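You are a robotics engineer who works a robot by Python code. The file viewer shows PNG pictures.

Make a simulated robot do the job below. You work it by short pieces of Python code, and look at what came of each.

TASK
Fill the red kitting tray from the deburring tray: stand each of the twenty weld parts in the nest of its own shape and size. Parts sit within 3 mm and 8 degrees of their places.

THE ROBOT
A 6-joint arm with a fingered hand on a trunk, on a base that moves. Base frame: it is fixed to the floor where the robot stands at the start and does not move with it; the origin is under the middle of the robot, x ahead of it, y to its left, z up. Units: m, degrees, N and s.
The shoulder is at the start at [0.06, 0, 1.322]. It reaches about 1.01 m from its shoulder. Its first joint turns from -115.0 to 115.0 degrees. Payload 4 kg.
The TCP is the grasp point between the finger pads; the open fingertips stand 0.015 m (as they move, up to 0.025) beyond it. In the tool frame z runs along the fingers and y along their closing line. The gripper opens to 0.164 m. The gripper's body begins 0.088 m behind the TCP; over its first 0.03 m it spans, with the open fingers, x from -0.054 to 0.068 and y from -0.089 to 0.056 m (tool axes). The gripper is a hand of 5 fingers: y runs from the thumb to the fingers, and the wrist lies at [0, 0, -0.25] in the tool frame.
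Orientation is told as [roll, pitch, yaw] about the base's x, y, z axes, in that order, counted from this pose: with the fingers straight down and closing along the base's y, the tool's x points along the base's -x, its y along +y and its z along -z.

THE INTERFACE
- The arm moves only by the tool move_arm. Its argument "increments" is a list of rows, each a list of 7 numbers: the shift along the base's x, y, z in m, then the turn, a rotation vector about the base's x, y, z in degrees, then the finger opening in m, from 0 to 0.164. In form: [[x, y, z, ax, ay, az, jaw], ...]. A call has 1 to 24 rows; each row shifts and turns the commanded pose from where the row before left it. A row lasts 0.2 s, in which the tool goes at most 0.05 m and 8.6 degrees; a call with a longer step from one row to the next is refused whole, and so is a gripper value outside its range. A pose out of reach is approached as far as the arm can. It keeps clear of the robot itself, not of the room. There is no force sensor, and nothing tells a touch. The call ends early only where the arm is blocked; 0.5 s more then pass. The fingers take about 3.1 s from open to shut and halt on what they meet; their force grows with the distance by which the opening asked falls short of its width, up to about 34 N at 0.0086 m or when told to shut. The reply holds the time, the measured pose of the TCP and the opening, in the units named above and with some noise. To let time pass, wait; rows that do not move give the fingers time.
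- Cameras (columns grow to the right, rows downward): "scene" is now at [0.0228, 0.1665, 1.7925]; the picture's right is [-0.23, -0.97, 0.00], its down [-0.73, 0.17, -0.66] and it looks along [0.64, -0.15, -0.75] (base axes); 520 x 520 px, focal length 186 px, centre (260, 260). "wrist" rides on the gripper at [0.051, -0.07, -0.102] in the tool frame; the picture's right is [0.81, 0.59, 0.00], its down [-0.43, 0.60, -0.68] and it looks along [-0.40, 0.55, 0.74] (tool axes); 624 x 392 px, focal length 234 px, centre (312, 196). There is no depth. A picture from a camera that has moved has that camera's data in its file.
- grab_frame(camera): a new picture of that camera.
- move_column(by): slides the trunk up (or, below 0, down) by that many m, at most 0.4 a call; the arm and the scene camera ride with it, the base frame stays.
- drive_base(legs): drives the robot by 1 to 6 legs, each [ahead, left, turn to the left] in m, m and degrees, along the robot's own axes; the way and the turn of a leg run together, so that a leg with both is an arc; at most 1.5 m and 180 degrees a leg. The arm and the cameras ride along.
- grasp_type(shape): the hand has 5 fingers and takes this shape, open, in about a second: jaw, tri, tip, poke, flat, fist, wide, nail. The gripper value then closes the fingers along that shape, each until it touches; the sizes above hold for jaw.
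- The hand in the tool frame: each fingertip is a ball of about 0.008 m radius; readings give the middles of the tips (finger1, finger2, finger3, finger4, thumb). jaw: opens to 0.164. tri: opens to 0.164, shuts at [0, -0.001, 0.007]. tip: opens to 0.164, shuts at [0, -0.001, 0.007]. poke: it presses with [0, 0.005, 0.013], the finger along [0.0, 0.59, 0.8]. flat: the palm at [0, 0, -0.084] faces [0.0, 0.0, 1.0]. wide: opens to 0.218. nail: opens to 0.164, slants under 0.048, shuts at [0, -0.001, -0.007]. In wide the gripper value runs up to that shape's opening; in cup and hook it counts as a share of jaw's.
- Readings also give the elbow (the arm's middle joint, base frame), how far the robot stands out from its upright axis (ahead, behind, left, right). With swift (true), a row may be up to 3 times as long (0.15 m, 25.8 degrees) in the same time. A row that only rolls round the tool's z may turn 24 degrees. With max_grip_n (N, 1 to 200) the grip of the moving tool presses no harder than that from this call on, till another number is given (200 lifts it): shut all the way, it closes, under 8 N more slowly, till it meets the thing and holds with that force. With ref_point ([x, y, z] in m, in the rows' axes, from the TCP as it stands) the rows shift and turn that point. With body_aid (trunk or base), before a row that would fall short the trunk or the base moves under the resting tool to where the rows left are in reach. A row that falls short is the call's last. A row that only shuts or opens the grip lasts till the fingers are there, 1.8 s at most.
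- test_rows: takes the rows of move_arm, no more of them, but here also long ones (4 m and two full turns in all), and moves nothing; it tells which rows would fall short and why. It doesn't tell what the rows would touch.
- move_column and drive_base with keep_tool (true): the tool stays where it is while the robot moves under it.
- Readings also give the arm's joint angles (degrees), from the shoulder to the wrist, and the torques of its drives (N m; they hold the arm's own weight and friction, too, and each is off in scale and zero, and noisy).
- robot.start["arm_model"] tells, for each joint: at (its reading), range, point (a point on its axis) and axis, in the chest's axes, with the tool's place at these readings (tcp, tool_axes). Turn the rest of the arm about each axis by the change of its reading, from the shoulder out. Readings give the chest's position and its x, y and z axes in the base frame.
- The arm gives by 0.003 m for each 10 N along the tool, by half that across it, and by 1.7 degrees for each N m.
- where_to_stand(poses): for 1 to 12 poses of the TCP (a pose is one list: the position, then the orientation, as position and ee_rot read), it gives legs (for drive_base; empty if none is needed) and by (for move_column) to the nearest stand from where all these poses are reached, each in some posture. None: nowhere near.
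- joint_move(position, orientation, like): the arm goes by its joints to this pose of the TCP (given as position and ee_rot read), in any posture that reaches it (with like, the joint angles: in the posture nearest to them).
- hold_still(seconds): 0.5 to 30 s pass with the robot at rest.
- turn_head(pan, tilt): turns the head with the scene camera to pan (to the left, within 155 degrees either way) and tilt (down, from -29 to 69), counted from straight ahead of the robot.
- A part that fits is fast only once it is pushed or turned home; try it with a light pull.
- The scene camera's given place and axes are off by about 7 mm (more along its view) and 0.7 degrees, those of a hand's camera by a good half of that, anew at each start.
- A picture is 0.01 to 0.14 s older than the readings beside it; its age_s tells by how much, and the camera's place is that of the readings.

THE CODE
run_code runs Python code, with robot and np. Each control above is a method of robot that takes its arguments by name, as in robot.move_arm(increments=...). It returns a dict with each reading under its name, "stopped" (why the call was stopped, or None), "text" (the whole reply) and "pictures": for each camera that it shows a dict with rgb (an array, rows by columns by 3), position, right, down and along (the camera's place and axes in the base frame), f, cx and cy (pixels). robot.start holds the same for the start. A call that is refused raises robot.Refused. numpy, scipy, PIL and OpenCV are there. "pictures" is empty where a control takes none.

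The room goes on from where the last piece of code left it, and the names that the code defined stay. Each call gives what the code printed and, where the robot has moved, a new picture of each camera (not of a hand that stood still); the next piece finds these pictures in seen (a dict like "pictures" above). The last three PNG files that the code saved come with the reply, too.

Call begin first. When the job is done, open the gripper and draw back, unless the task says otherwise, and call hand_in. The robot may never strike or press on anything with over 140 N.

Request:
begin()

```text
The code runs in /workdir/runs/start0.
time_s: 0.0
position: [0.423, -0.3026, 1.2391]
ee_rot: [0.0, 0.1, 0.0]
width: 0.1638
shape: jaw
fingertips: [[0.0849, -0.0285, 0.0075], [0.0528, 0.0726, 0.0076], [-0.0541, 0.0732, 0.0065], [-0.0848, -0.0283, 0.0066], [-0.0003, -0.0897, 0.0076]]
joint angles: [39.8, 10.5, 0.0, 110.0, 0.0, 59.5, -129.8]
joint torques: [0.18, -15.08, -1.12, -9.04, -0.11, -0.19, 0.04]
elbow: [0.1402, -0.0642, 1.6615]
trunk travel left (down, up): [-0.85, 0.14]
robot x, y, heading: [0.003, -0.0005, 0.1]
stands out: [0.519, 0.308, 0.308, 0.4]
chest position: [0.0027, -0.0002, 1.3208]
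chest axes: [[1.0, 0.0, -0.0008], [0.0, 1.0, 0.0001], [0.0008, -0.0001, 1.0]]
head pan, tilt: [-13.0, 48.8]
at 0 s; pictures: scene, wrist
```

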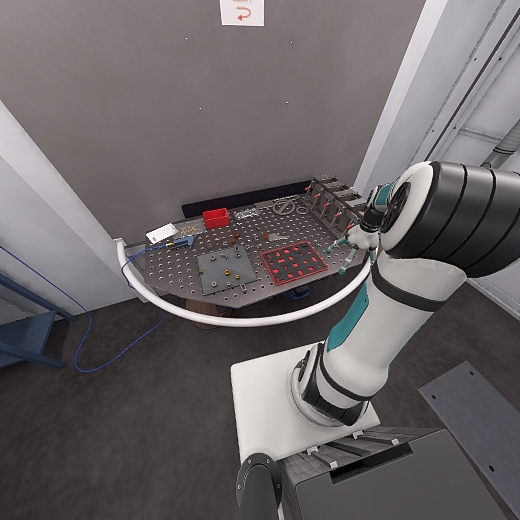

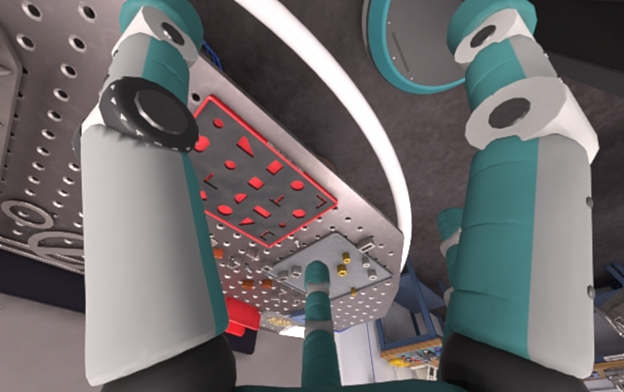

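```python
import cv2, time, json
from PIL import Image
print(robot.start.keys())
print(robot.start['arm_model'])
for k,p in robot.start['pictures'].items():
    print(k,{a:b for a,b in p.items() if a!='rgb'})
im=robot.start['pictures']['scene']['rgb']
Image.fromarray(im[160:340,110:390]).resize((1400,900),Image.LANCZOS).save('a.png')
print([m for m in dir(robot) if not m.startswith('_')])
```

```text
dict_keys(['stopped', 'text', 'time_s', 'position', 'ee_rot', 'width', 'shape', 'fingertips', 'joint angles', 'joint torques', 'elbow', 'trunk travel left (down, up)', 'robot x, y, heading', 'stands out', 'chest position', 'chest axes', 'head pan, tilt', 'pictures', 'arm_model'])
{'at': [39.84, 10.49, 0.0, 110.04, -0.01, 59.47, -129.84], 'range': [[-112.0, 112.0], [-18.0, 155.0], [0.0, 0.0], [2.0, 147.0], [-164.0, 164.0], [-81.0, 81.0], [-172.0, 172.0]], 'point': [[0.059, 0.0001, -0.0996], [0.0589, 0.0001, 0.0004], [0.0736, -0.0122, 0.1045], [0.1374, -0.0655, 0.3402], [0.2382, -0.1496, 0.3081], [0.4201, -0.3013, 0.1687], [0.4201, -0.3013, 0.0987]], 'axis': [[0.0008, -0.0001, -1.0], [0.6406, 0.7679, 0.0004], [0.0, 0.0, 0.0], [0.6406, 0.7679, 0.0004], [0.6618, -0.5519, -0.5074], [0.6406, 0.7679, 0.0003], [0.0007, -0.0002, -1.0]], 'slides': [False, False, False, False, False, False, False], 'tcp': [0.4203, -0.3013, -0.0813], 'tool_axes': [[-1.0, 0.0, -0.0007], [0.0, 1.0, -0.0002], [0.0007, -0.0002, -1.0]]}
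scene {'position': array([0.0228, 0.1665, 1.7925]), 'right': array([-2.254e-01, -9.743e-01,  1.000e-04]), 'down': array([-0.7335,  0.1697, -0.6582]), 'along': array([ 0.6413, -0.1484, -0.7528]), 'f': 185.8, 'cx': 260.0, 'cy': 260.0, 'age_s': 0.056}
wrist {'position': array([ 0.3727, -0.3736,  1.3417]), 'right': array([-8.095e-01,  5.870e-01,  1.000e-04]), 'down': array([0.4316, 0.5952, 0.6778]), 'along': array([ 0.3979,  0.5488, -0.7352]), 'f': 233.6, 'cx': 312.0, 'cy': 196.0, 'age_s': 0.049}
['Refused', 'start']
at 0 s; pictures: a.png
```

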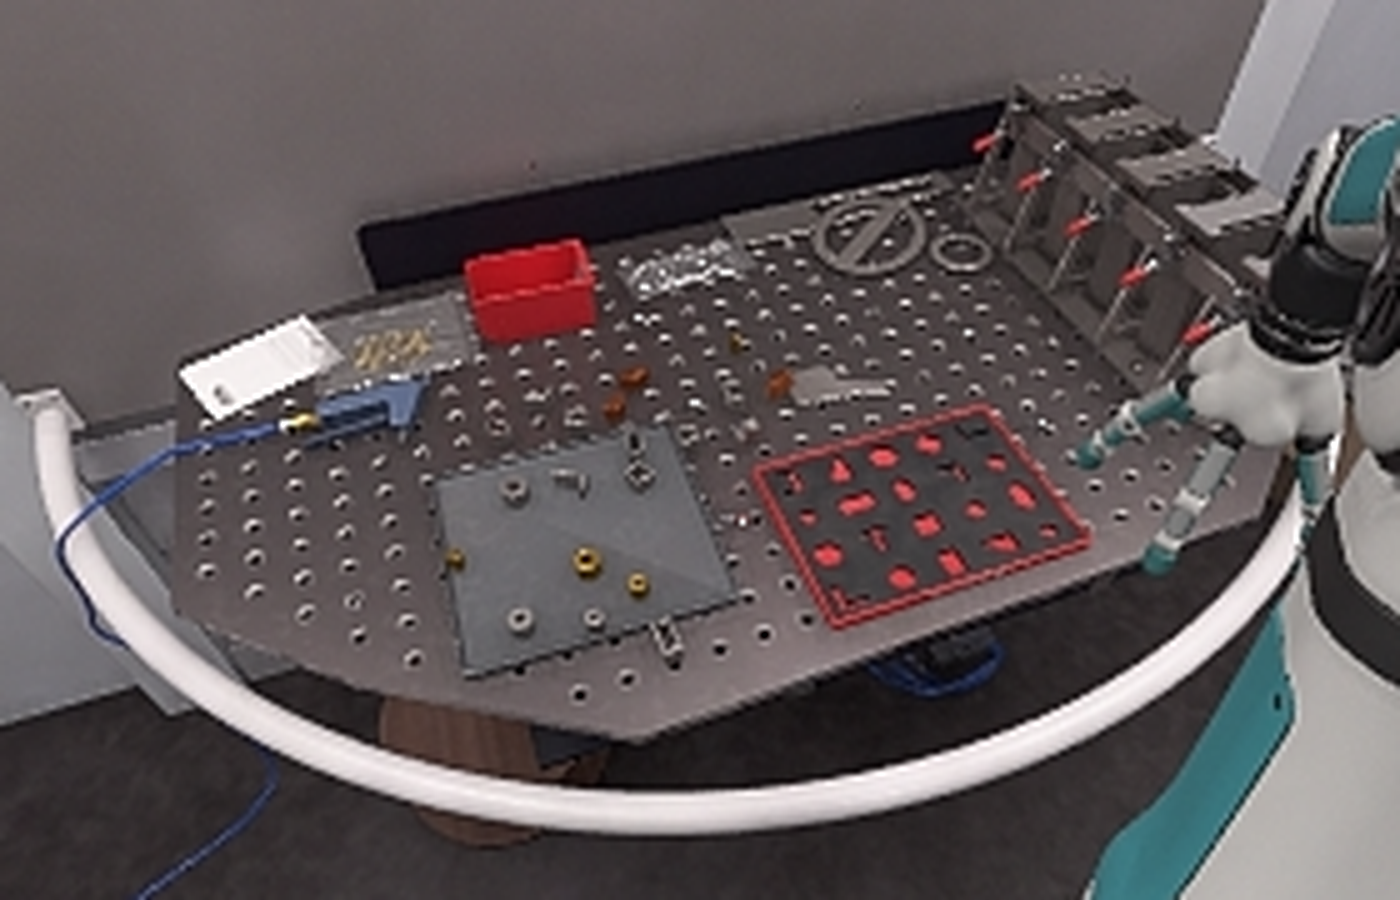

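```python
from scipy.spatial.transform import Rotation as Rot
np.set_printoptions(precision=4,suppress=True,linewidth=160)
def ray(p,u,v):
    d=np.array(p['along'])+np.array(p['right'])*(u-p['cx'])/p['f']+np.array(p['down'])*(v-p['cy'])/p['f']
    return np.array(p['position']),d/np.linalg.norm(d)
def tri(obs):
    A=np.zeros((3,3));b=np.zeros(3)
    for p,u,v in obs:
        o,d=ray(p,u,v);M=np.eye(3)-np.outer(d,d);A+=M;b+=M@o
    X=np.linalg.solve(A,b)
    return X,[np.linalg.norm(np.cross(X-ray(*o)[0],ray(*o)[1])) for o in obs]
def onz(p,u,v,z):
    o,d=ray(p,u,v);return o+d*(z-o[2])/d[2]
def proj(p,X):
    X=np.asarray(X,float)-np.array(p['position'])
    z=X@np.array(p['along'])
    return np.stack([p['cx']+p['f']*(X@np.array(p['right']))/z,p['cy']+p['f']*(X@np.array(p['down']))/z],-1)
S=robot.start['pictures']['scene'];W=robot.start['pictures']['wrist']
for a,b in [((277.4,285.4),(337,203)),((261.4,253.6),(268,246)),((328,268.4),(211,96))]:
    print(tri([(S,*a),(W,*b)]))
z=tri([(S,277.4,285.4),(W,337,203)])[0][2]
for n,(u,v) in dict(g1=(465,675),g2=(740,598),g3=(670,425),g4=(432,482),tab=(635,742),tab2=(180,610),tab3=(1270,510),bin=(530,335),bin2=(735,340),rail=(650,815)).items():
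    print(n,onz(S,u/5+110,v/5+160,z))
```

```text
(array([ 0.5379, -0.0457,  0.9663]), [np.float64(0.00464764719276375), np.float64(0.004647647192763843)])
(array([ 0.7766, -0.0166,  0.9679]), [np.float64(0.0021782679696155513), np.float64(0.002178267969615676)])
(array([ 0.5786, -0.3589,  0.9658]), [np.float64(0.00044118520104729727), np.float64(0.0004411852010472101)])
g1 [0.562  0.3384 0.9663]
g2 [0.5919 0.0459 0.9663]
g3 [0.8729 0.0742 0.9663]
g4 [0.8407 0.3695 0.9663]
tab [0.4502 0.1812 0.9663]
tab2 [0.7117 0.6334 0.9663]
tab3 [ 0.5743 -0.5858  0.9663]
bin [1.0946 0.2343 0.9663]
bin2 [ 1.0193 -0.0427  0.9663]
rail [0.3757 0.1784 0.9663]
at 0 s; pictures: none, as the robot has not moved
```

```python
import pickle, os
R0=np.diag([-1.,1,-1])
def Rof(rpy): return Rot.from_euler('xyz',rpy,degrees=True).as_matrix()@R0
def rpyof(R): return Rot.from_matrix(R@R0.T).as_euler('xyz',degrees=True)
def Rz(a): return Rot.from_euler('z',a,degrees=True).as_matrix()
class St: pass
st=St(); st.p=np.array(robot.start['position']); st.R=Rof([0,0,0]); st.w=0.164; st.last=robot.start
def rows_to(p,R,w,step=0.04,astep=7.5,p0=None,Rs=None,w0=None,nmin=1):
    p0=st.p if p0 is None else p0; Rs=st.R if Rs is None else Rs; w0=st.w if w0 is None else w0
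    d=np.array(p)-p0; rv=Rot.from_matrix(R@Rs.T).as_rotvec(degrees=True)
    n=int(max(nmin,np.ceil(np.linalg.norm(d)/step),np.ceil(np.linalg.norm(rv)/astep)))
    return [[*map(float,d/n),*map(float,rv/n),float(w)] for i in range(n)]
def send(rows,**kw):
    r=None
    for i in range(0,len(rows),24):
        ch=rows[i:i+24]
        r=robot.move_arm(increments=ch,**kw); st.last=r
        if r['stopped']:
            print('STOPPED',r['stopped']); print(r['text'])
            st.p=np.array(r['position']); st.R=Rof(r['ee_rot']); st.w=ch[-1][6]
            return r
        for row in ch:
            st.p=st.p+np.array(row[:3]); st.R=Rot.from_rotvec(row[3:6],degrees=True).as_matrix()@st.R; st.w=row[6]
    return r
def go(p=None,R=None,w=None,step=0.04,astep=7.5,**kw):
    p=st.p if p is None else np.array(p,float); R=st.R if R is None else R; w=st.w if w is None else w
    return send(rows_to(p,R,w,step,astep),**kw)
def brief(r=None):
    r=st.last if r is None else r
    print('t',r['time_s'],'pos',r['position'],'rot',r['ee_rot'],'w',r['width'],'| cmd',st.p,rpyof(st.R),'J',r['joint angles'])
def save(img,name,scale=1,box=None):
    if isinstance(img,dict): img=img['rgb']
    if box is not None: img=img[box[1]:box[3],box[0]:box[2]]
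    im=Image.fromarray(np.ascontiguousarray(img).astype(np.uint8))
    if scale!=1: im=im.resize((int(im.width*scale),int(im.height*scale)),Image.BICUBIC)
    im.save(name)
r=go([0.55,-0.05,1.24],Rof([0,0,-54])); brief()
print(r['text'])
print(r['pictures'].keys())
```

```text
t 2.9 pos [0.5507, -0.0496, 1.2407] rot [-0.3, -0.1, -54.0] w 0.1638 | cmd [ 0.55 -0.05  1.24] [  0.   0. -54.] J [5.9, 13.5, 0.0, 106.0, -0.2, 60.6, -41.8]
time_s: 2.9
position: [0.5507, -0.0496, 1.2407]
ee_rot: [-0.3, -0.1, -54.0]
width: 0.1638
shape: jaw
fingertips: [[0.0849, -0.0285, 0.0075], [0.0528, 0.0726, 0.0076], [-0.0541, 0.0732, 0.0065], [-0.0848, -0.0283, 0.0066], [-0.0003, -0.0897, 0.0076]]
joint angles: [5.9, 13.5, 0.0, 106.0, -0.2, 60.6, -41.8]
joint torques: [0.48, -15.72, -0.9, -8.85, -0.04, -0.22, -0.01]
elbow: [0.1804, -0.0094, 1.6571]
joints allow a turn about the tool's z of: [210.0, -130.0]
trunk travel left (down, up): [-0.85, 0.14]
robot x, y, heading: [0.003, -0.0005, 0.1]
stands out: [0.649, 0.308, 0.308, 0.308]
chest position: [0.0007, 0.0004, 1.3222]
chest axes: [[1.0, 0.0, -0.0012], [0.0, 1.0, -0.0007], [0.0012, 0.0007, 1.0]]
head pan, tilt: [-13.0, 48.8]
dict_keys([])
at 3 s; pictures: scene, wrist
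```

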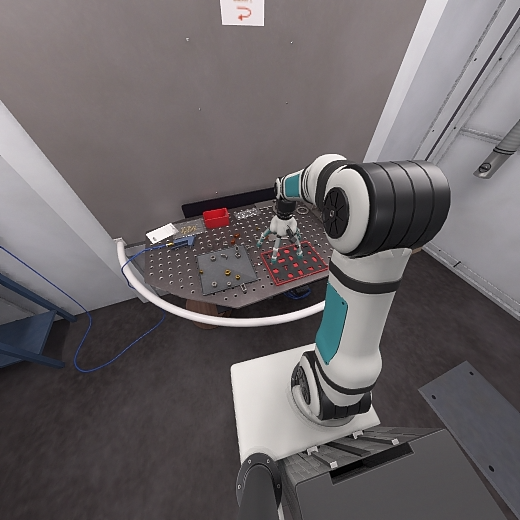

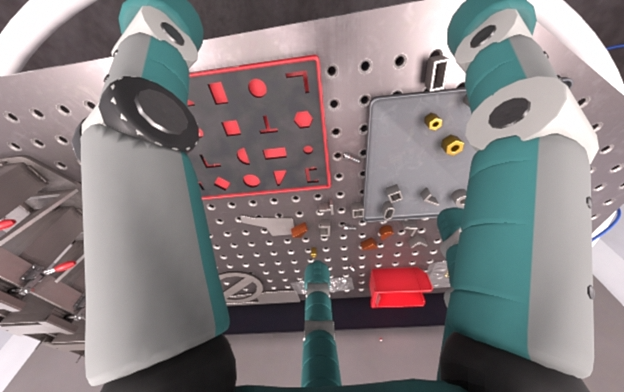

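```python
def grab(c='wrist'):
    r=robot.grab_frame(camera=c); p=r['pictures'][c]; p['rd']={k:v for k,v in r.items() if k not in('pictures','text')}; st.last=r
    return p
ims=[]
for s in ['wide','flat','fist','tri','tip','nail']:
    r=robot.grasp_type(shape=s); p=grab(); ims.append(p['rgb']); print(s,p['rd']['width'],p['rd']['fingertips'])
save(np.vstack([np.hstack(ims[0:2]),np.hstack(ims[2:4]),np.hstack(ims[4:6])]),'a.png')
```

```text
Traceback (most recent call last):
  File "code4", line 7, in <module>
    r=robot.grasp_type(shape=s); p=grab(); ims.append(p['rgb']); print(s,p['rd']['width'],p['rd']['fingertips'])
                                                                         ~~~~~~~^^^^^^^^^
KeyError: 'width'
at 4 s; pictures: scene, wrist
```

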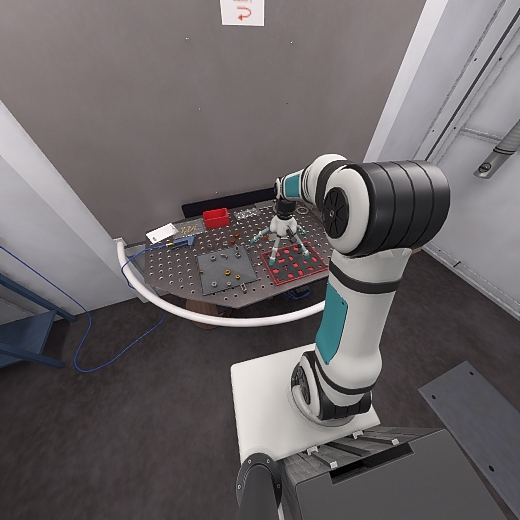

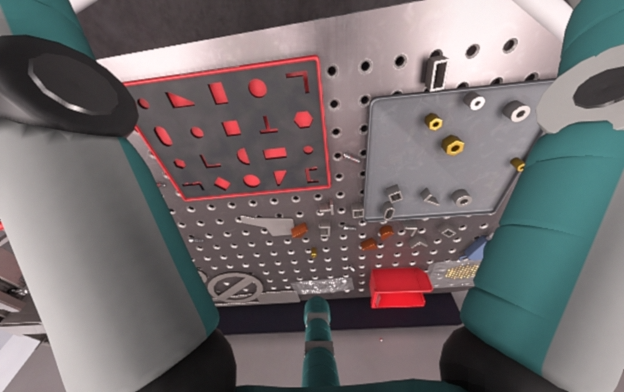

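```python
print(p['rd'])
def grab(c='wrist'):
    r=robot.grab_frame(camera=c); p=r['pictures'][c]; p['tcp']=st.p.copy(); p['R']=st.R.copy(); p['rd']={k:v for k,v in st.last.items() if k not in('pictures','text')}
    return p
def shape(s):
    r=robot.grasp_type(shape=s); st.last=r; st.w=min(r['width'],0.218 if s=='wide' else 0.164); st.shape=s; return r
save(p['rgb'][::-1,::-1],'b.png',2.5)
ims=[]
for s in ['tri','tip','nail']:
    r=shape(s); p=grab(); ims.append(p['rgb']); print(s,r['width'],r['fingertips'])
    r=go(w=0.04); p=grab(); ims.append(p['rgb']); print(s,r['width'],r['fingertips'],r['time_s'])
save(np.vstack([np.hstack(ims[0:2]),np.hstack(ims[2:4]),np.hstack(ims[4:6])]),'a.png')
```

```text
{'stopped': None, 'taken': ''}
tri 0.1641 [[0.1132, -0.0375, -0.0119], [0.0546, 0.0737, 0.0058], [-0.0545, 0.0747, 0.0056], [-0.1125, -0.0368, -0.0104], [0.0003, -0.0906, 0.0063]]
tri 0.0389 [[0.1132, -0.0375, -0.0119], [0.0138, 0.0188, 0.0053], [-0.0145, 0.0196, 0.0053], [-0.1085, -0.0348, -0.0065], [-0.0001, -0.0259, 0.0054]] 7.5
tip 0.1573 [[0.1132, -0.0375, -0.0119], [0.0521, 0.0719, 0.0079], [-0.0525, 0.0708, 0.0066], [-0.1111, -0.0351, -0.009], [0.0001, -0.0886, 0.007]]
tip 0.0406 [[0.1094, -0.0363, -0.008], [0.0117, 0.0146, 0.0028], [-0.0123, 0.0162, 0.0036], [-0.1091, -0.0355, -0.0077], [-0.0001, -0.0203, 0.002]] 11.4
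nail 0.1566 [[0.1125, -0.0356, -0.0101], [0.0523, 0.0712, 0.0067], [-0.0517, 0.0714, 0.0068], [-0.1122, -0.036, -0.0097], [-0.0007, -0.0891, 0.0069]]
nail 0.0398 [[0.1094, -0.0349, -0.008], [0.0164, 0.0225, -0.008], [-0.0158, 0.0222, -0.0085], [-0.1097, -0.0355, -0.0084], [-0.0007, -0.0276, -0.0083]] 15.6
at 16 s; pictures: scene, wrist, b.png, a.png
```

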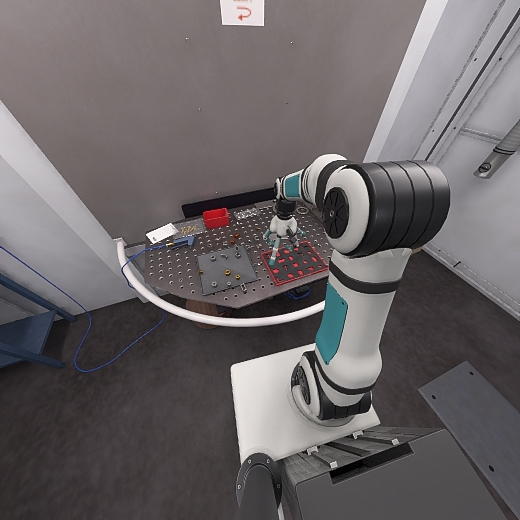

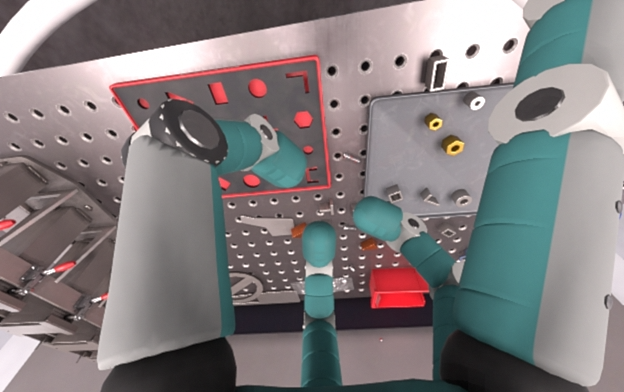

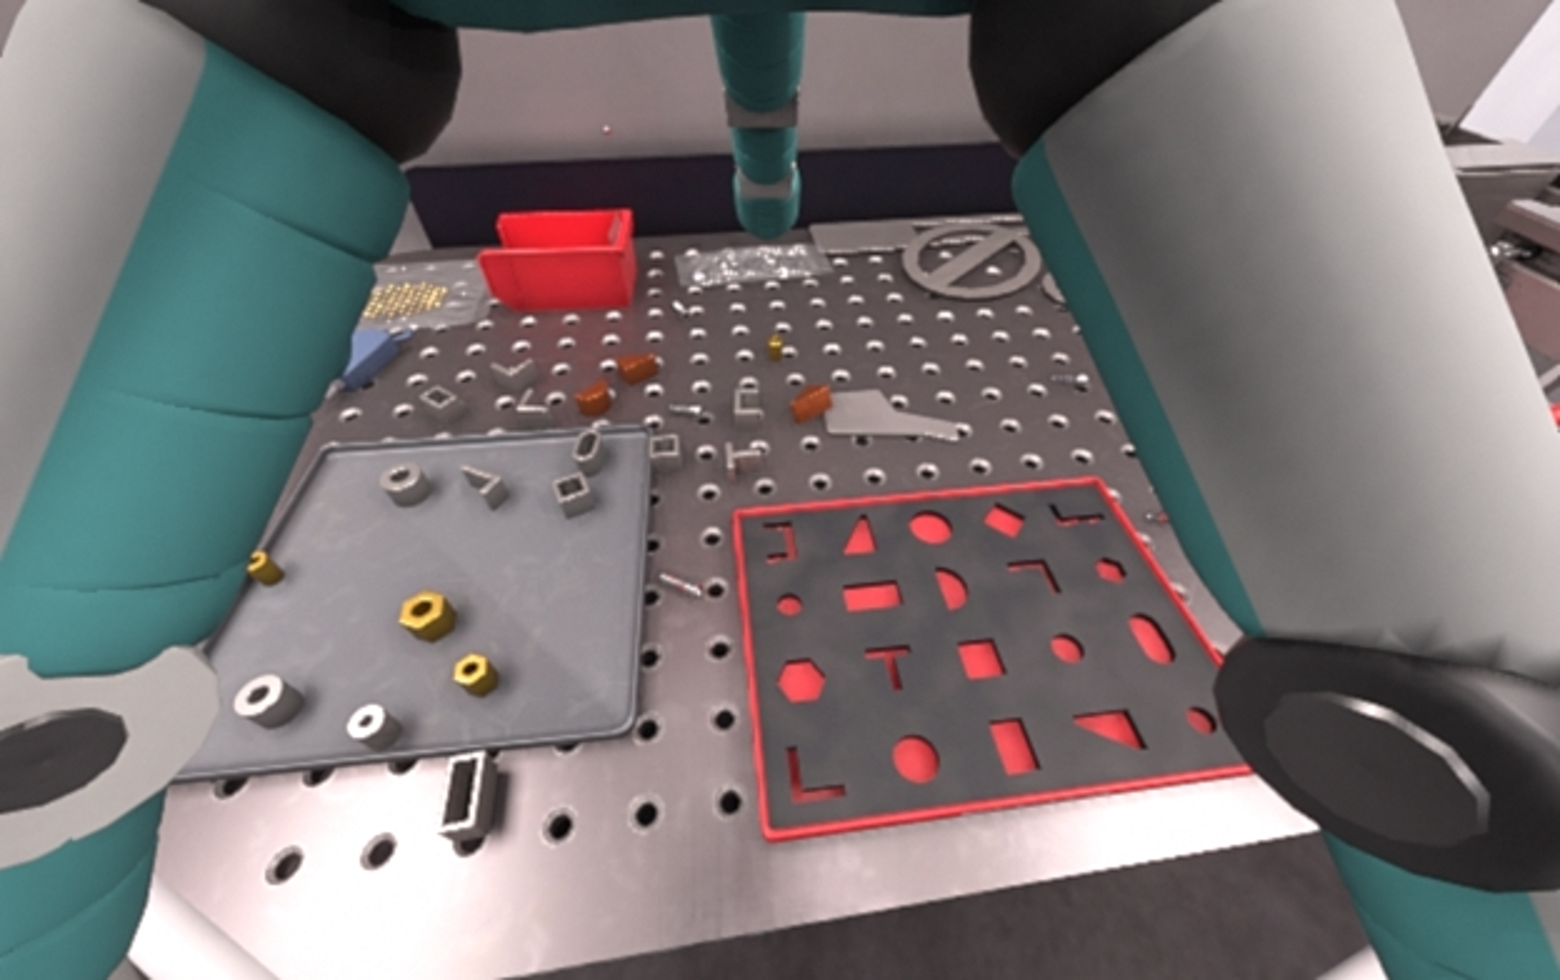

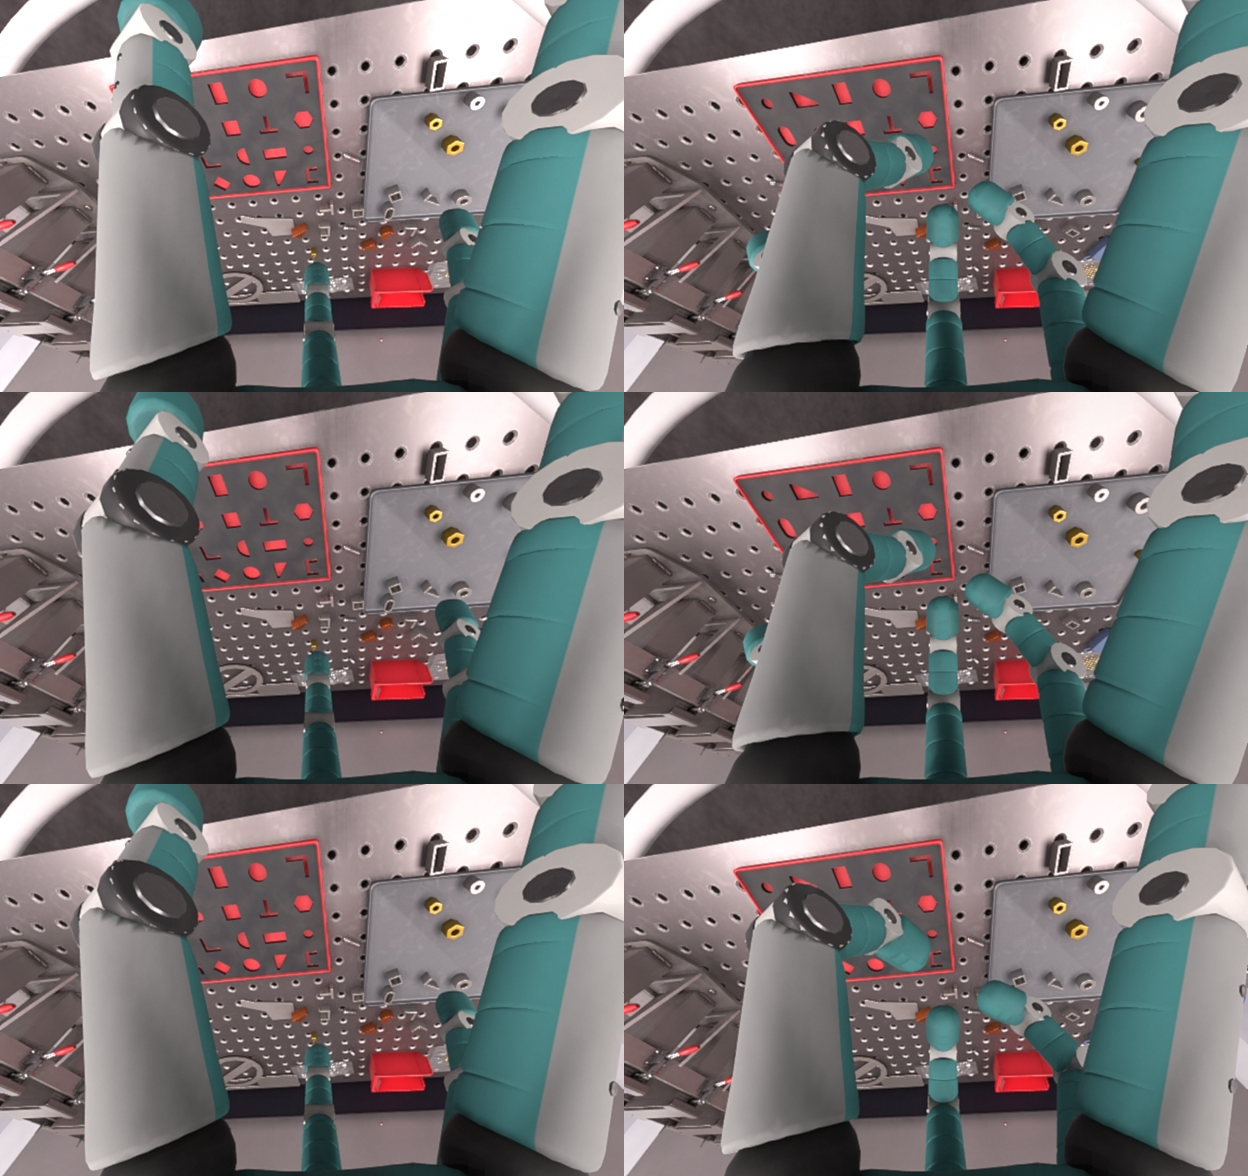

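```python
shape('wide')
print(st.w)
for P in [[1.02,-0.04,0.97],[0.95,0.1,0.97],[0.92,0.3,0.97],[0.8,0.1,0.97]]:
    print(P,robot.where_to_stand(poses=[P+[0,0,-54]])['text'])
print(robot.where_to_stand(poses=[[1.02,-0.04,0.97,0,0,-54],[0.92,0.3,0.97,0,0,-54],[0.58,-0.33,0.97,0,0,-54]])['text'])
r=go([0.5,-0.05,1.24],Rof([0,0,30])); 
r=go([0.5,-0.05,1.24],Rof([0,0,75])); brief()
p1=grab()
r=robot.turn_head(pan=0,tilt=69); s1=grab('scene')
save(p1,'a.png',2); save(s1,'b.png',2)
```

```text
0.216
[1.02, -0.04, 0.97] legs: [[0.375, 0.0, 0.0]]
by: 0.0
[0.95, 0.1, 0.97] legs: [[0.3, 0.0, 0.0]]
by: 0.0
[0.92, 0.3, 0.97] legs: [[0.3, 0.075, 0.0]]
by: 0.0
[0.8, 0.1, 0.97] legs: [[0.15, 0.0, 0.0]]
by: 0.0
legs: [[0.375, 0.0, 0.0]]
by: 0.0
t 21.0 pos [0.4984, -0.0489, 1.2421] rot [-0.1, 0.2, 75.3] w 0.217 | cmd [ 0.5  -0.05  1.24] [ 0.  0. 75.] J [6.5, 5.6, 0.0, 115.7, -0.1, 58.4, -171.6]
at 22 s; pictures: scene, wrist, a.png, b.png
```

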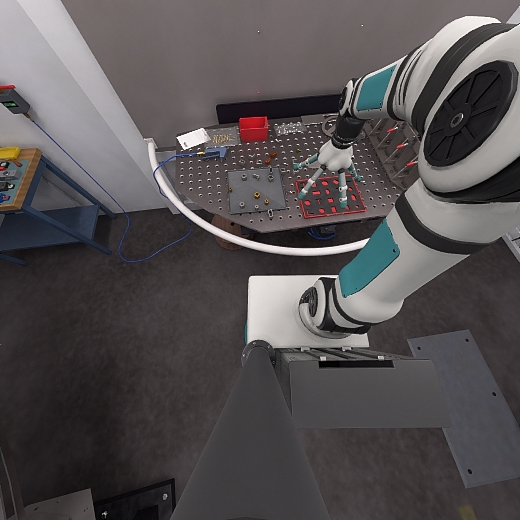

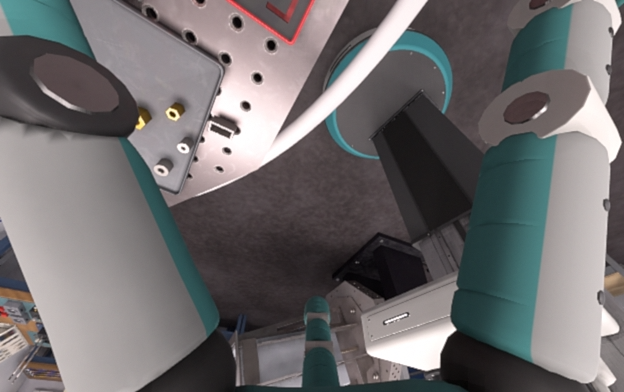

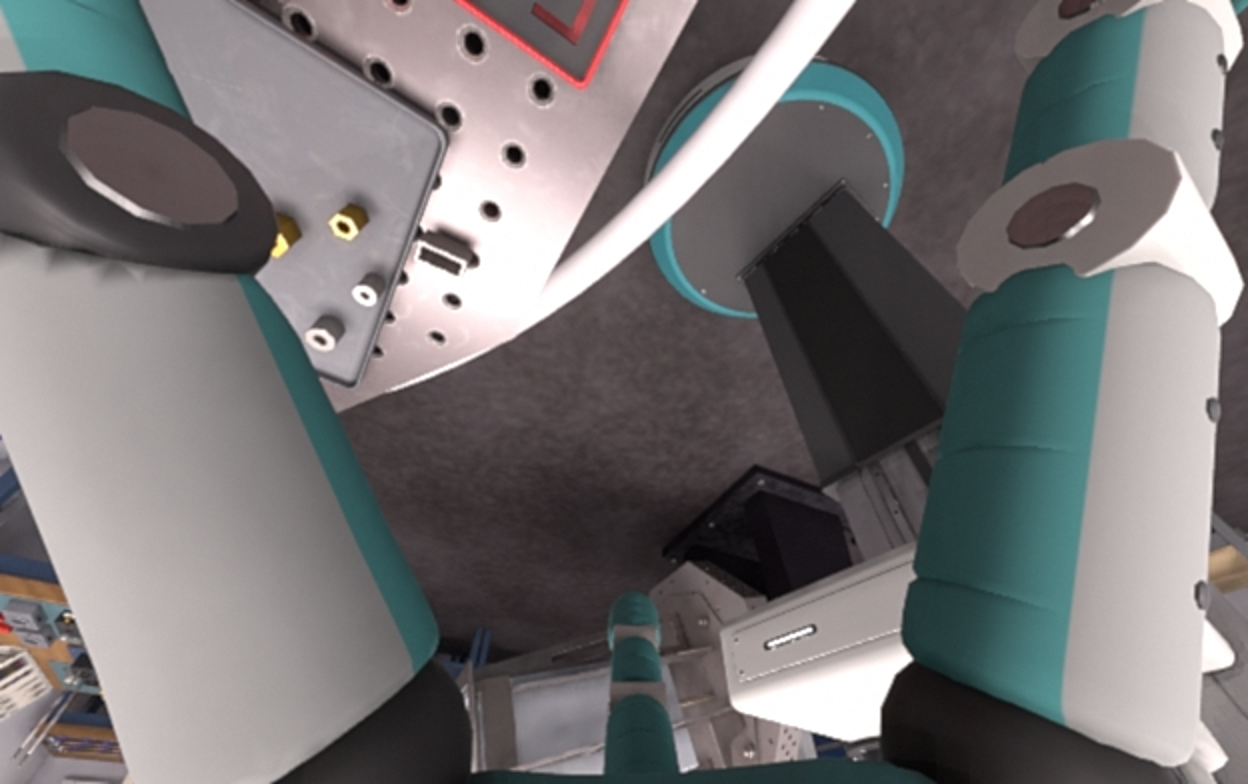

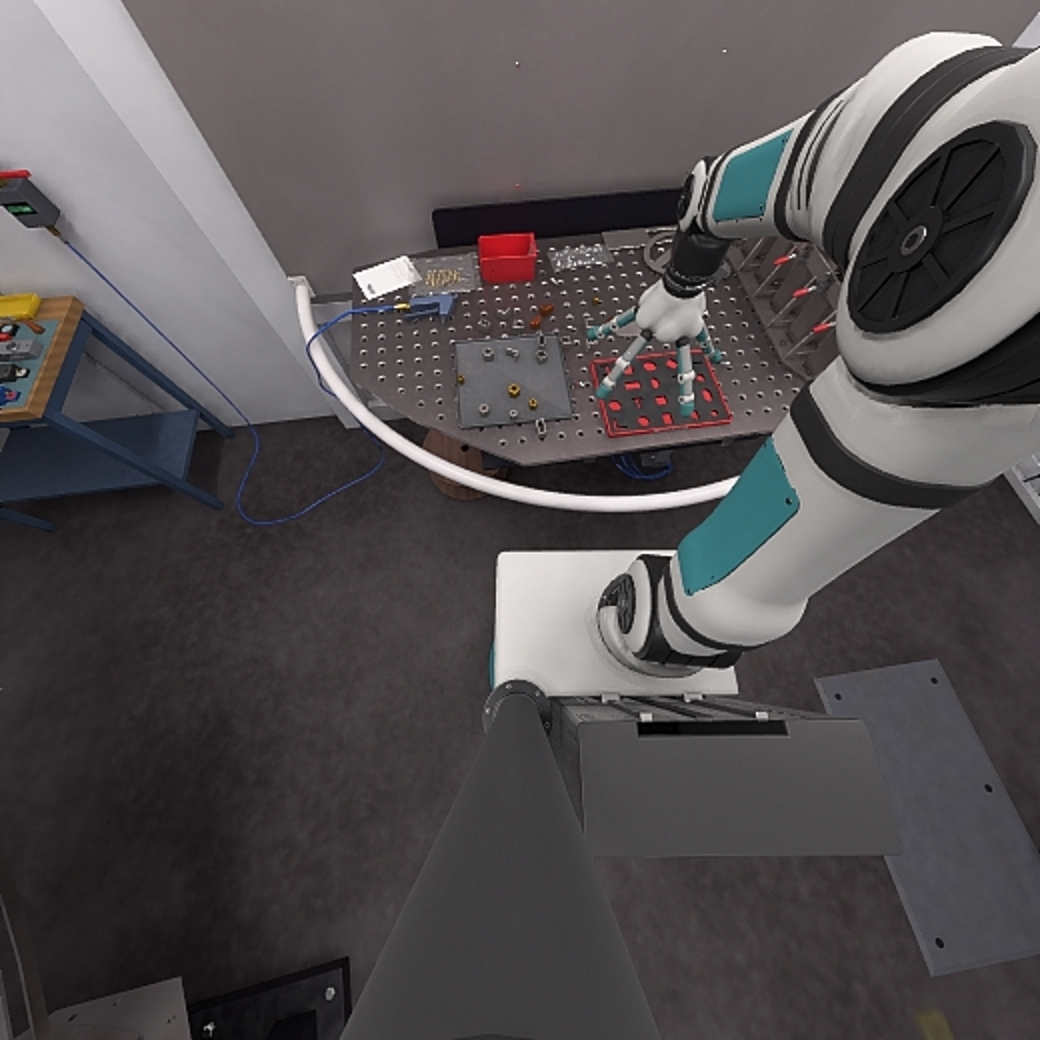

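```python
from scipy.optimize import least_squares
# rail centre-line samples
s1pts=np.array([(305,330),(340,390),(400,445),(470,483),(540,500),(600,503),(670,498),(720,488)])/2
p1pts=np.array([(565,280),(620,235),(690,175),(745,105),(790,50),(820,5)])/2
Wpts=np.array([(262,8),(300,40),(335,80),(368,125),(393,175),(405,230)])
def res(x):
    out=[]
    for P,pts in((s1,s1pts),(p1,p1pts),(W,Wpts)):
        for u,v in pts:
            X=onz(P,u,v,x[3]); out.append(np.hypot(X[0]-x[0],X[1]-x[1])-x[2])
    return out
f=least_squares(res,[1.2,0,0.8,0.9]); print(f.x,f.fun, 'front',f.x[0]-f.x[2])
print('chest corner top',[onz(s1,249,275.5,z) for z in (1.15,1.2,1.22)])
print('chest', tri([(s1,249,275.5),(S,231,363)]))
for u,v in [(722,628),(730,705),(915,548),(822,482),(742,275),(843,182)]:
    print(u,v,[onz(p1,u/2,v/2,z) for z in (0.3,1.0,1.1,1.2)])
print('floor things',onz(s1,320,238,0.03),onz(s1,235,248,0.45),onz(s1,235,248,0.0))
r=go([0.36,-0.05,1.24],Rof([0,0,-54])); p2=grab(); save(p2,'a.png',2)
save(s1,'b.png',5,(190,180,400,280))
```

```text
[ 1.4522 -0.0652  1.0464  0.843 ] [ 0.0025 -0.0046  0.0001  0.0103  0.0066 -0.002  -0.0047 -0.0023 -0.0042 -0.0019  0.0068  0.0036  0.0058  0.0042 -0.0006  0.0017 -0.0023 -0.0047 -0.0079
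 -0.0063] front 0.4058201270242978
chest corner top [array([0.1828, 0.2237, 1.15  ]), array([0.1681, 0.2207, 1.2   ]), array([0.1622, 0.2195, 1.22  ])]
chest (array([0.1636, 0.2186, 1.2126]), [np.float64(0.0015415263007524035), np.float64(0.0015415263007525224)])
722 628 [array([-1.6198,  1.6676,  0.3   ]), array([-0.1624,  0.4697,  1.    ]), array([0.0459, 0.2985, 1.1   ]), array([0.2541, 0.1274, 1.2   ])]
730 705 [array([-2.7962,  2.6693,  0.3   ]), array([-0.5493,  0.7991,  1.    ]), array([-0.2283,  0.532 ,  1.1   ]), array([0.0927, 0.2648, 1.2   ])]
915 548 [array([-1.6216,  0.5338,  0.3   ]), array([-0.1629,  0.0967,  1.    ]), array([0.0454, 0.0343, 1.1   ]), array([ 0.2538, -0.0281,  1.2   ])]
822 482 [array([-0.9012,  0.5086,  0.3   ]), array([0.074 , 0.0884, 1.    ]), array([0.2133, 0.0284, 1.1   ]), array([ 0.3526, -0.0316,  1.2   ])]
742 275 [array([-0.0312,  0.1347,  0.3   ]), array([ 0.3602, -0.0345,  1.    ]), array([ 0.4161, -0.0587,  1.1   ]), array([ 0.472 , -0.0829,  1.2   ])]
843 182 [array([-0.031, -0.149,  0.3  ]), array([ 0.3602, -0.1279,  1.    ]), array([ 0.4161, -0.1248,  1.1   ]), array([ 0.472 , -0.1218,  1.2   ])]
floor things [ 0.9215 -0.4477  0.03  ] [0.6125 0.3792 0.45  ] [0.8215 0.445  0.    ]
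at 26 s; pictures: scene, wrist, a.png, b.png
```

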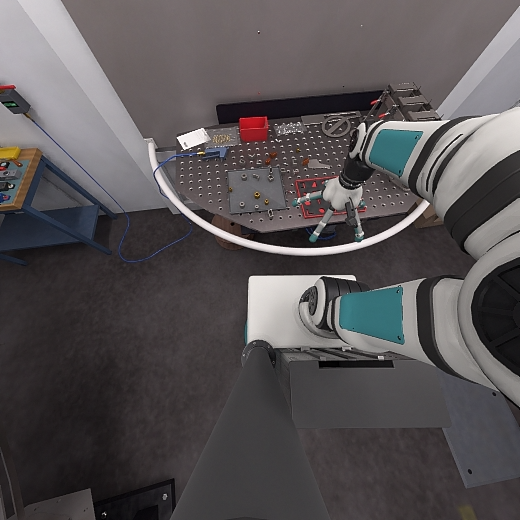

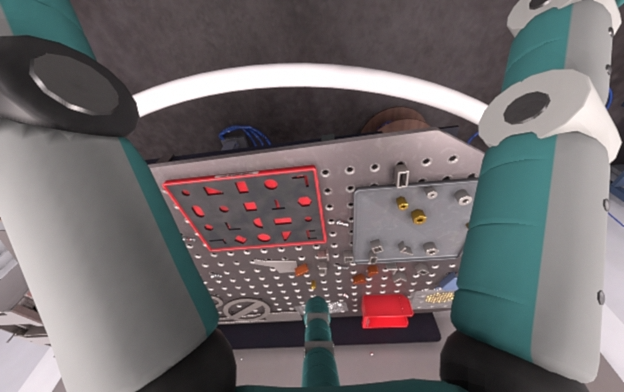

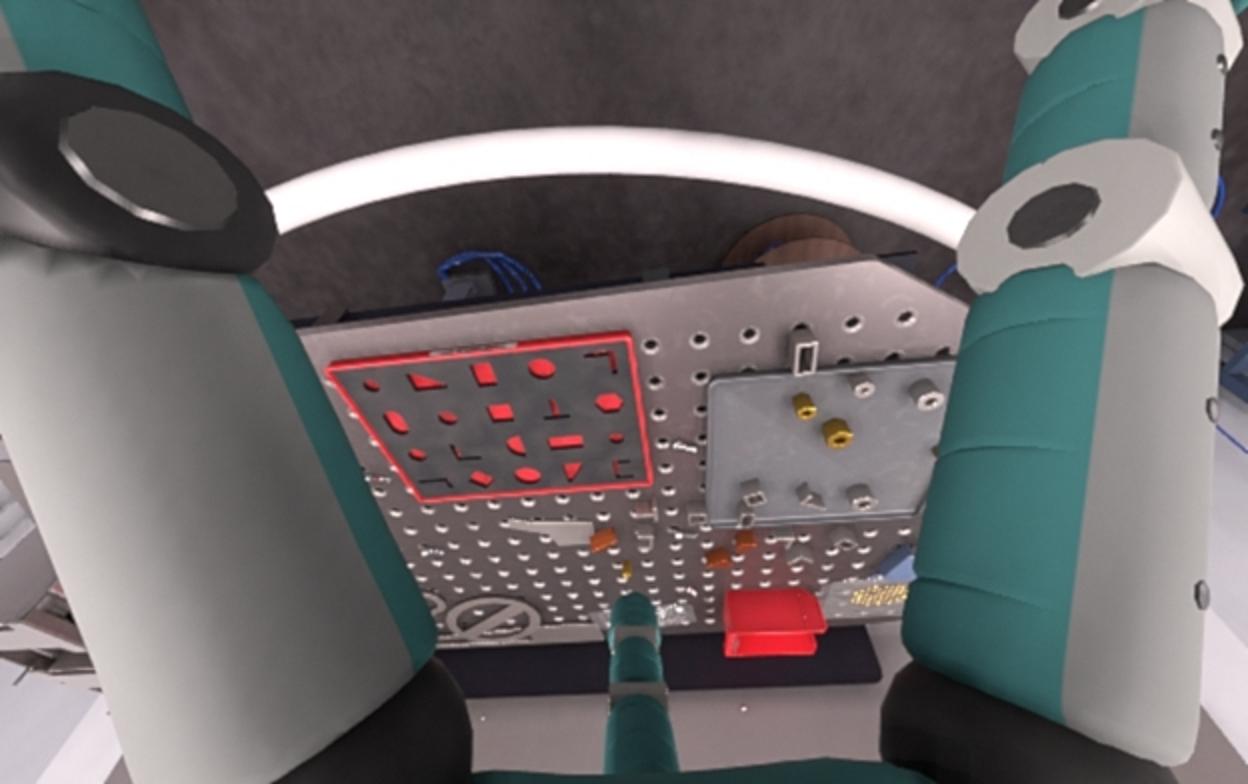

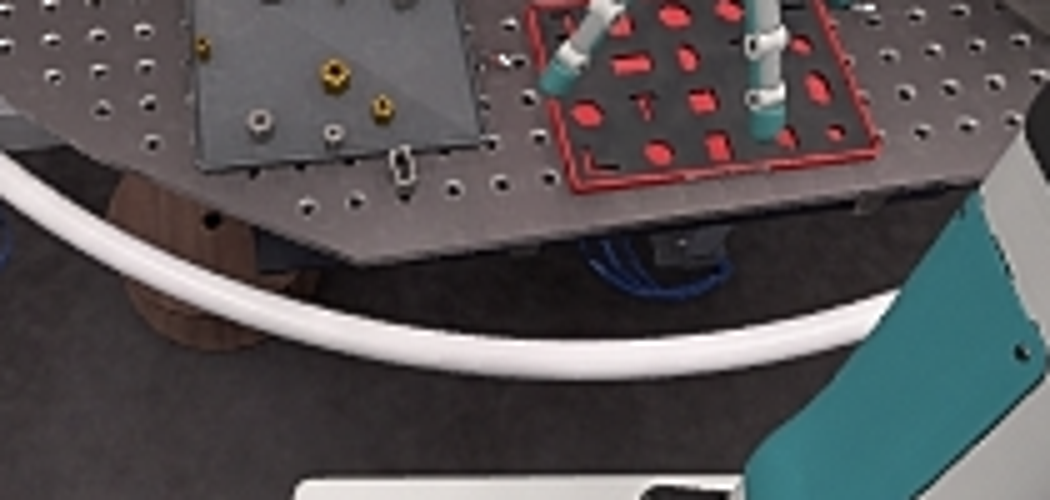

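```python
r=robot.drive_base(legs=[[0.24,0,0]]); print(r['text']); st.last=r
robot.turn_head(pan=-15,tilt=62)
P=[];E=[]
for i in range(10):
    r=robot.hold_still(seconds=0.5); P.append(r['position']); E.append(r['ee_rot']); print(r['position'],r['ee_rot'],r['robot x, y, heading'],r['chest position'],r['joint angles'])
print(np.mean(P,0),np.std(P,0),np.mean(E,0),np.std(E,0))
st.p=np.mean(P,0); st.R=Rof(np.mean(E,0))
```

```text
time_s: 28.8
position: [0.5967, -0.0489, 1.241]
ee_rot: [-0.1, -0.3, -54.2]
width: 0.217
shape: wide
fingertips: [[0.1083, -0.0352, -0.006], [0.0681, 0.0944, -0.0111], [-0.069, 0.0944, -0.0111], [-0.1075, -0.0354, -0.0061], [-0.0002, -0.1157, -0.0131]]
joint angles: [9.2, -16.4, 0.0, 138.4, -0.1, 58.0, -45.0]
joint torques: [0.25, -6.2, -1.13, -8.77, -0.06, -0.07, 0.03]
elbow: [0.2364, 0.0092, 1.6712]
trunk travel left (down, up): [-0.85, 0.14]
robot x, y, heading: [0.2353, -0.0015, -0.0]
stands out: [0.487, 0.326, 0.308, 0.308]
chest position: [0.2391, 0.0014, 1.3218]
chest axes: [[1.0, -0.0015, -0.0005], [0.0015, 1.0, -0.0008], [0.0005, 0.0008, 1.0]]
head pan, tilt: [-0.1, 68.7]
[0.5963, -0.0489, 1.2412] [-0.1, -0.3, -54.2] [0.2353, -0.0014, -0.0] [0.2387, 0.0014, 1.3218] [9.2, -16.5, 0.0, 138.4, -0.1, 58.0, -45.0]
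[0.5964, -0.0489, 1.2412] [-0.1, -0.3, -54.2] [0.2353, -0.0014, -0.0] [0.2388, 0.0014, 1.3218] [9.2, -16.5, 0.0, 138.4, -0.1, 58.0, -45.0]
[0.5964, -0.0489, 1.2412] [-0.1, -0.3, -54.2] [0.2353, -0.0014, -0.0] [0.2388, 0.0014, 1.3218] [9.2, -16.5, 0.0, 138.4, -0.1, 58.0, -45.0]
[0.5964, -0.0489, 1.2412] [-0.1, -0.3, -54.2] [0.2353, -0.0014, -0.0] [0.2388, 0.0014, 1.3218] [9.2, -16.5, 0.0, 138.4, -0.1, 58.0, -45.0]
[0.5964, -0.0489, 1.2412] [-0.1, -0.3, -54.2] [0.2353, -0.0014, -0.0] [0.2388, 0.0014, 1.3218] [9.2, -16.5, 0.0, 138.4, -0.1, 58.0, -45.0]
[0.5964, -0.0489, 1.2412] [-0.1, -0.3, -54.2] [0.2353, -0.0014, -0.0] [0.2388, 0.0014, 1.3218] [9.2, -16.5, 0.0, 138.4, -0.1, 58.0, -45.0]
[0.5964, -0.0489, 1.2412] [-0.1, -0.3, -54.2] [0.2353, -0.0014, -0.0] [0.2388, 0.0014, 1.3218] [9.2, -16.5, 0.0, 138.4, -0.1, 58.0, -45.0]
[0.5964, -0.0489, 1.2412] [-0.1, -0.3, -54.2] [0.2353, -0.0014, -0.0] [0.2388, 0.0014, 1.3218] [9.2, -16.5, 0.0, 138.4, -0.1, 58.0, -45.0]
[0.5964, -0.0489, 1.2412] [-0.1, -0.3, -54.2] [0.2353, -0.0014, -0.0] [0.2388, 0.0014, 1.3218] [9.2, -16.5, 0.0, 138.4, -0.1, 58.0, -45.0]
[0.5964, -0.0489, 1.2412] [-0.1, -0.3, -54.2] [0.2353, -0.0014, -0.0] [0.2388, 0.0014, 1.3218] [9.2, -16.5, 0.0, 138.4, -0.1, 58.0, -45.0]
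[ 0.5964 -0.0489  1.2412] [0. 0. 0.] [ -0.1  -0.3 -54.2] [0. 0. 0.]
at 35 s; pictures: scene, wrist
```

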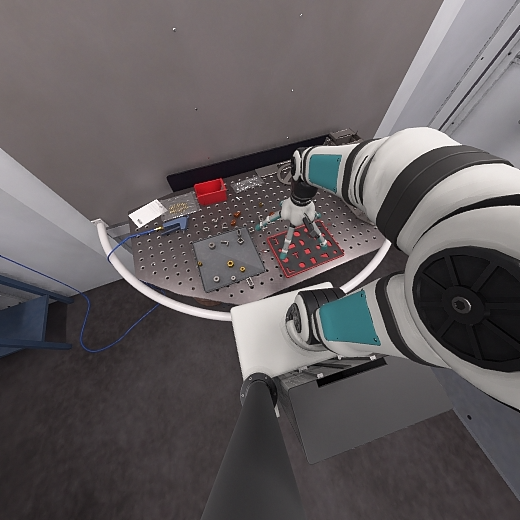

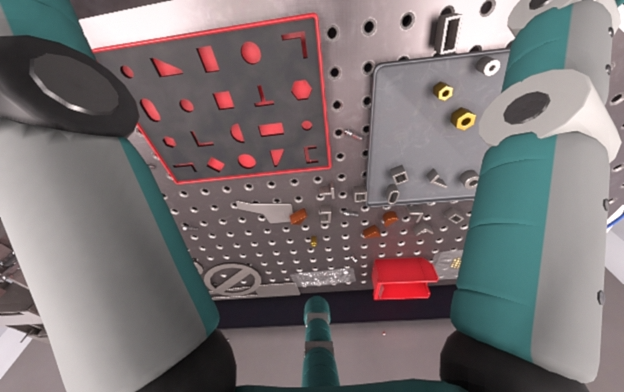

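```python
AM=robot.start['arm_model']
CH=np.array([0.2375,0.0,1.322])
def fk(q):
    R=np.eye(3);t=np.zeros(3)
    for i in range(7):
        if i==2: continue
        a=np.array(AM['axis'][i]);a=a/np.linalg.norm(a);pt=np.array(AM['point'][i])
        Ri=Rot.from_rotvec(a*np.radians(q[i]-AM['at'][i])).as_matrix()
        t=t+R@(pt-Ri@pt);R=R@Ri
    return CH+R@np.array(AM['tcp'])+t, R@np.array(AM['tool_axes']).T
def ik(p,R):
    Wc=np.array(p)-0.25*R[:,2]-(CH+[0.059,0,0.0004])
    h=np.arctan2(Wc[1],Wc[0]); r=np.hypot(Wc[0],Wc[1]); D=np.hypot(r,Wc[2]); L1,L2=0.3549,0.4061
    c=(D*D-L1*L1-L2*L2)/(2*L1*L2)
    if abs(c)>1: return None
    e=np.arccos(c); a1=np.arctan2(r,Wc[2])-np.arctan2(L2*np.sin(e),L1+L2*np.cos(e))
    j2=np.degrees(a1)-6.27; j4=np.degrees(e)+6.27+5.55
    Rf=Rot.from_euler('ZY',[np.degrees(h),j2+j4],degrees=True).as_matrix()
    a,b,c=Rot.from_matrix(Rf.T@R@Rz(-90)).as_euler('ZYZ',degrees=True)
    return np.array([-np.degrees(h),j2,0,j4,a,b,c])
def ok(p,R,m=3):
    q=ik(p,R)
    if q is None: return False
    return all(AM['range'][i][0]+m<=q[i]<=AM['range'][i][1]-m for i in (0,1,3,4,5,6))
print(fk(st.last['joint angles'])[0], ik(st.p,st.R))
print(ik([0.42+0.2375,-0.3013,1.24],Rof([0,0,0])))
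```

```text
[ 0.5938 -0.0485  1.2409] [  9.0281 -16.0571   0.     138.0658  -0.3346  57.8512 -44.6501]
[  39.8493   10.5053    0.      110.1337    0.       59.361  -129.8493]
at 35 s; pictures: none, as the robot has not moved
```

```python
def camR(p): return np.stack([p['right'],p['down'],p['along']],1)
pp=grab()
for p in (p1,p2,pp):
    Rt=Rof(p['rd']['ee_rot']); print(Rt.T@(p['position']-np.array(p['rd']['position'])),(Rt.T@camR(p)).T.ravel())
Rt=Rof(pp['rd']['ee_rot']); tc0=Rt.T@(pp['position']-np.array(pp['rd']['position'])); Rc0=Rot.from_matrix(Rt.T@camR(pp)).as_matrix()
ZT=0.955
def viewpose(tx,ty,az,tilt,h,v=130):
    # az: heading the camera looks toward; tilt: lean of the tool so that the camera looks more straight down
    R=Rof([0,0,az-54]); ax=np.array([-np.sin(np.radians(az)),np.cos(np.radians(az)),0])
    R=Rot.from_rotvec(ax*tilt,degrees=True).as_matrix()@R
    d=R@Rc0@np.array([0,(v-196)/233.6,1]); cam=np.array([tx,ty,ZT])-d*h/(-d[2])
    return cam-R@tc0,R
def yawof(R): 
    y=rpyof(R)[2]
    return y-360 if y>90 else y
def goJ(p,R,w=None,step=0.04,astep=8):
    # straight line, with the turn taken the way the last joint allows
    q0=ik(st.p,st.R);q1=ik(p,R)
    def split(R):
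        z=R[:,2]; ax=np.cross([0,0,-1.],z); s=np.linalg.norm(ax)
        tv=ax/s*np.arctan2(s,-z[2]) if s>1e-9 else np.zeros(3)
        y=yawof(Rot.from_rotvec(-tv).as_matrix()@R); return tv,y
    t0,y0=split(st.R);t1,y1=split(R)
    def unw(y,q): 
        ye=-90-q[0]-q[6]-q[4]*0; return y+360*np.round((ye-y)/360)
    y0=unw(y0,q0);y1=unw(y1,q1)
    n=int(max(1,np.ceil(np.linalg.norm(np.array(p)-st.p)/step),np.ceil(np.hypot(y1-y0,np.degrees(np.linalg.norm(t1-t0)))/astep)))
    rows=[];Rp=st.R;d=(np.array(p)-st.p)/n; w=st.w if w is None else w
    for i in range(1,n+1):
        s=i/n;Ri=Rot.from_rotvec(t0+(t1-t0)*s).as_matrix()@Rof([0,0,y0+(y1-y0)*s])
        assert ok(st.p+d*i,Ri,0.5),('unreach',st.p+d*i,rpyof(Ri),ik(st.p+d*i,Ri))
        rows.append([*map(float,d),*map(float,Rot.from_matrix(Ri@Rp.T).as_rotvec(degrees=True)),float(w)]);Rp=Ri
    return send(rows)
def lowest(p,R):
    return min((p+R@np.array(t))[2] for t in [[0.108,-0.035,-0.006],[0.068,0.094,-0.011],[-0.069,0.094,-0.011],[-0.108,-0.035,-0.006],[0,-0.116,-0.013]])-0.008
for a in [(0.67,-0.2,0,0,0.22),(0.67,-0.2,-170,25,0.22),(0.67,-0.2,-90,20,0.22),(0.67,-0.2,90,20,0.22),(0.9,0.1,-170,25,0.22),(0.9,0.1,0,0,0.22),(0.9,0.1,-90,20,0.22),(0.9,0.1,90,20,0.22)]:
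    p,R=viewpose(*a); print(a,p,ok(p,R),ik(p,R),lowest(p,R))
```

```text
[ 0.0531 -0.0694 -0.1007] [ 0.8083  0.5888  0.0003 -0.4329  0.5946 -0.6776 -0.3991  0.5476  0.7355]
[ 0.0488 -0.0697 -0.1026] [ 0.8095  0.5872 -0.0024 -0.4333  0.5945 -0.6775 -0.3964  0.5494  0.7356]
[ 0.0503 -0.0714 -0.0999] [ 0.8091  0.5877 -0.0031 -0.4341  0.594  -0.6772 -0.3962  0.5493  0.7357]
(0.67, -0.2, 0, 0, 0.22) [ 0.6459 -0.1994  1.0751] True [ 29.7046  18.8424   0.     128.4066   0.      32.7509 -65.7046] 1.0730600203654577
(0.67, -0.2, -170, 25, 0.22) [ 0.6408 -0.2059  1.0475] True [ 43.0264  19.7111   0.     140.6025  78.9423  20.1221  15.4722] 1.0002058631074975
(0.67, -0.2, -90, 20, 0.22) [ 0.6707 -0.2214  1.0512] True [ 39.3606  32.8126   0.     112.8814  20.4596  49.1584  -0.8292] 1.013673486555054
(0.67, -0.2, 90, 20, 0.22) [ 0.6693 -0.1786  1.0512] True [ 14.0149  22.7921   0.     131.3168 -44.6588  28.1714 -99.8164] 1.013673486555054
(0.9, 0.1, -170, 25, 0.22) [0.8708 0.0941 1.0475] True [ -9.1542  33.564    0.     114.1756   2.8253   7.2716 140.4308] 1.0002058631074975
(0.9, 0.1, 0, 0, 0.22) [0.8759 0.1006 1.0751] True [ -9.8531  40.7991   0.      90.8152   0.      48.3857 -26.1469] 1.0730600203654577
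(0.9, 0.1, -90, 20, 0.22) [0.9007 0.0786 1.0512] True [ 0.659  46.8178  0.     86.6227 26.5312 49.9634 35.4935] 1.013673486555054
(0.9, 0.1, 90, 20, 0.22) [0.8993 0.1214 1.0512] True [-18.9484  51.4111   0.      77.9539 -22.0928  59.3266 -94.2309] 1.013673486555054
at 35 s; pictures: none, as the robot has not moved
```

```python
V=[]
def snap(settle=0.5):
    st.last=robot.hold_still(seconds=settle); p=grab(); return p
tg=[(0.62,-0.13),(0.63,-0.28),(0.73,-0.27),(0.72,-0.12),(0.85,-0.05),(0.98,-0.04),(0.92,0.10),(0.90,0.26),(0.78,0.2),(0.72,0.32),(0.62,0.24),(0.58,0.12)]
def survey(tg,az,tilt,h,v=120):
    for t in tg:
        p,R=viewpose(*t,az,tilt,h,v)
        if not ok(p,R) or p[0]<0.56: print('skip',t,az); continue
        r=goJ(p,R)
        if r['stopped']: return
        V.append(snap())
go([0.62,-0.08,1.15],Rof([0,0,-54]))
survey(tg,0,0,0.2,100)
print(len(V)); brief()
def mont(ims,n,name,s=1):
    ims=[i['rgb'] if isinstance(i,dict) else i for i in ims]
    while len(ims)%n: ims.append(np.zeros_like(ims[0]))
    save(np.vstack([np.hstack(ims[i:i+n]) for i in range(0,len(ims),n)]),name,s)
mont([v['rgb'][::-1,::-1][100:,100:524] for v in V],4,'a.png')
```

```text
12
t 58.2 pos [0.5927, 0.1208, 1.0529] rot [0.0, 0.1, -54.2] w 0.217 | cmd [0.5934 0.1207 1.0551] [  0.   0. -54.] J [-22.0, 13.0, 0.0, 142.7, 0.3, 24.3, -14.1]
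at 58 s; pictures: scene, wrist, a.png
```

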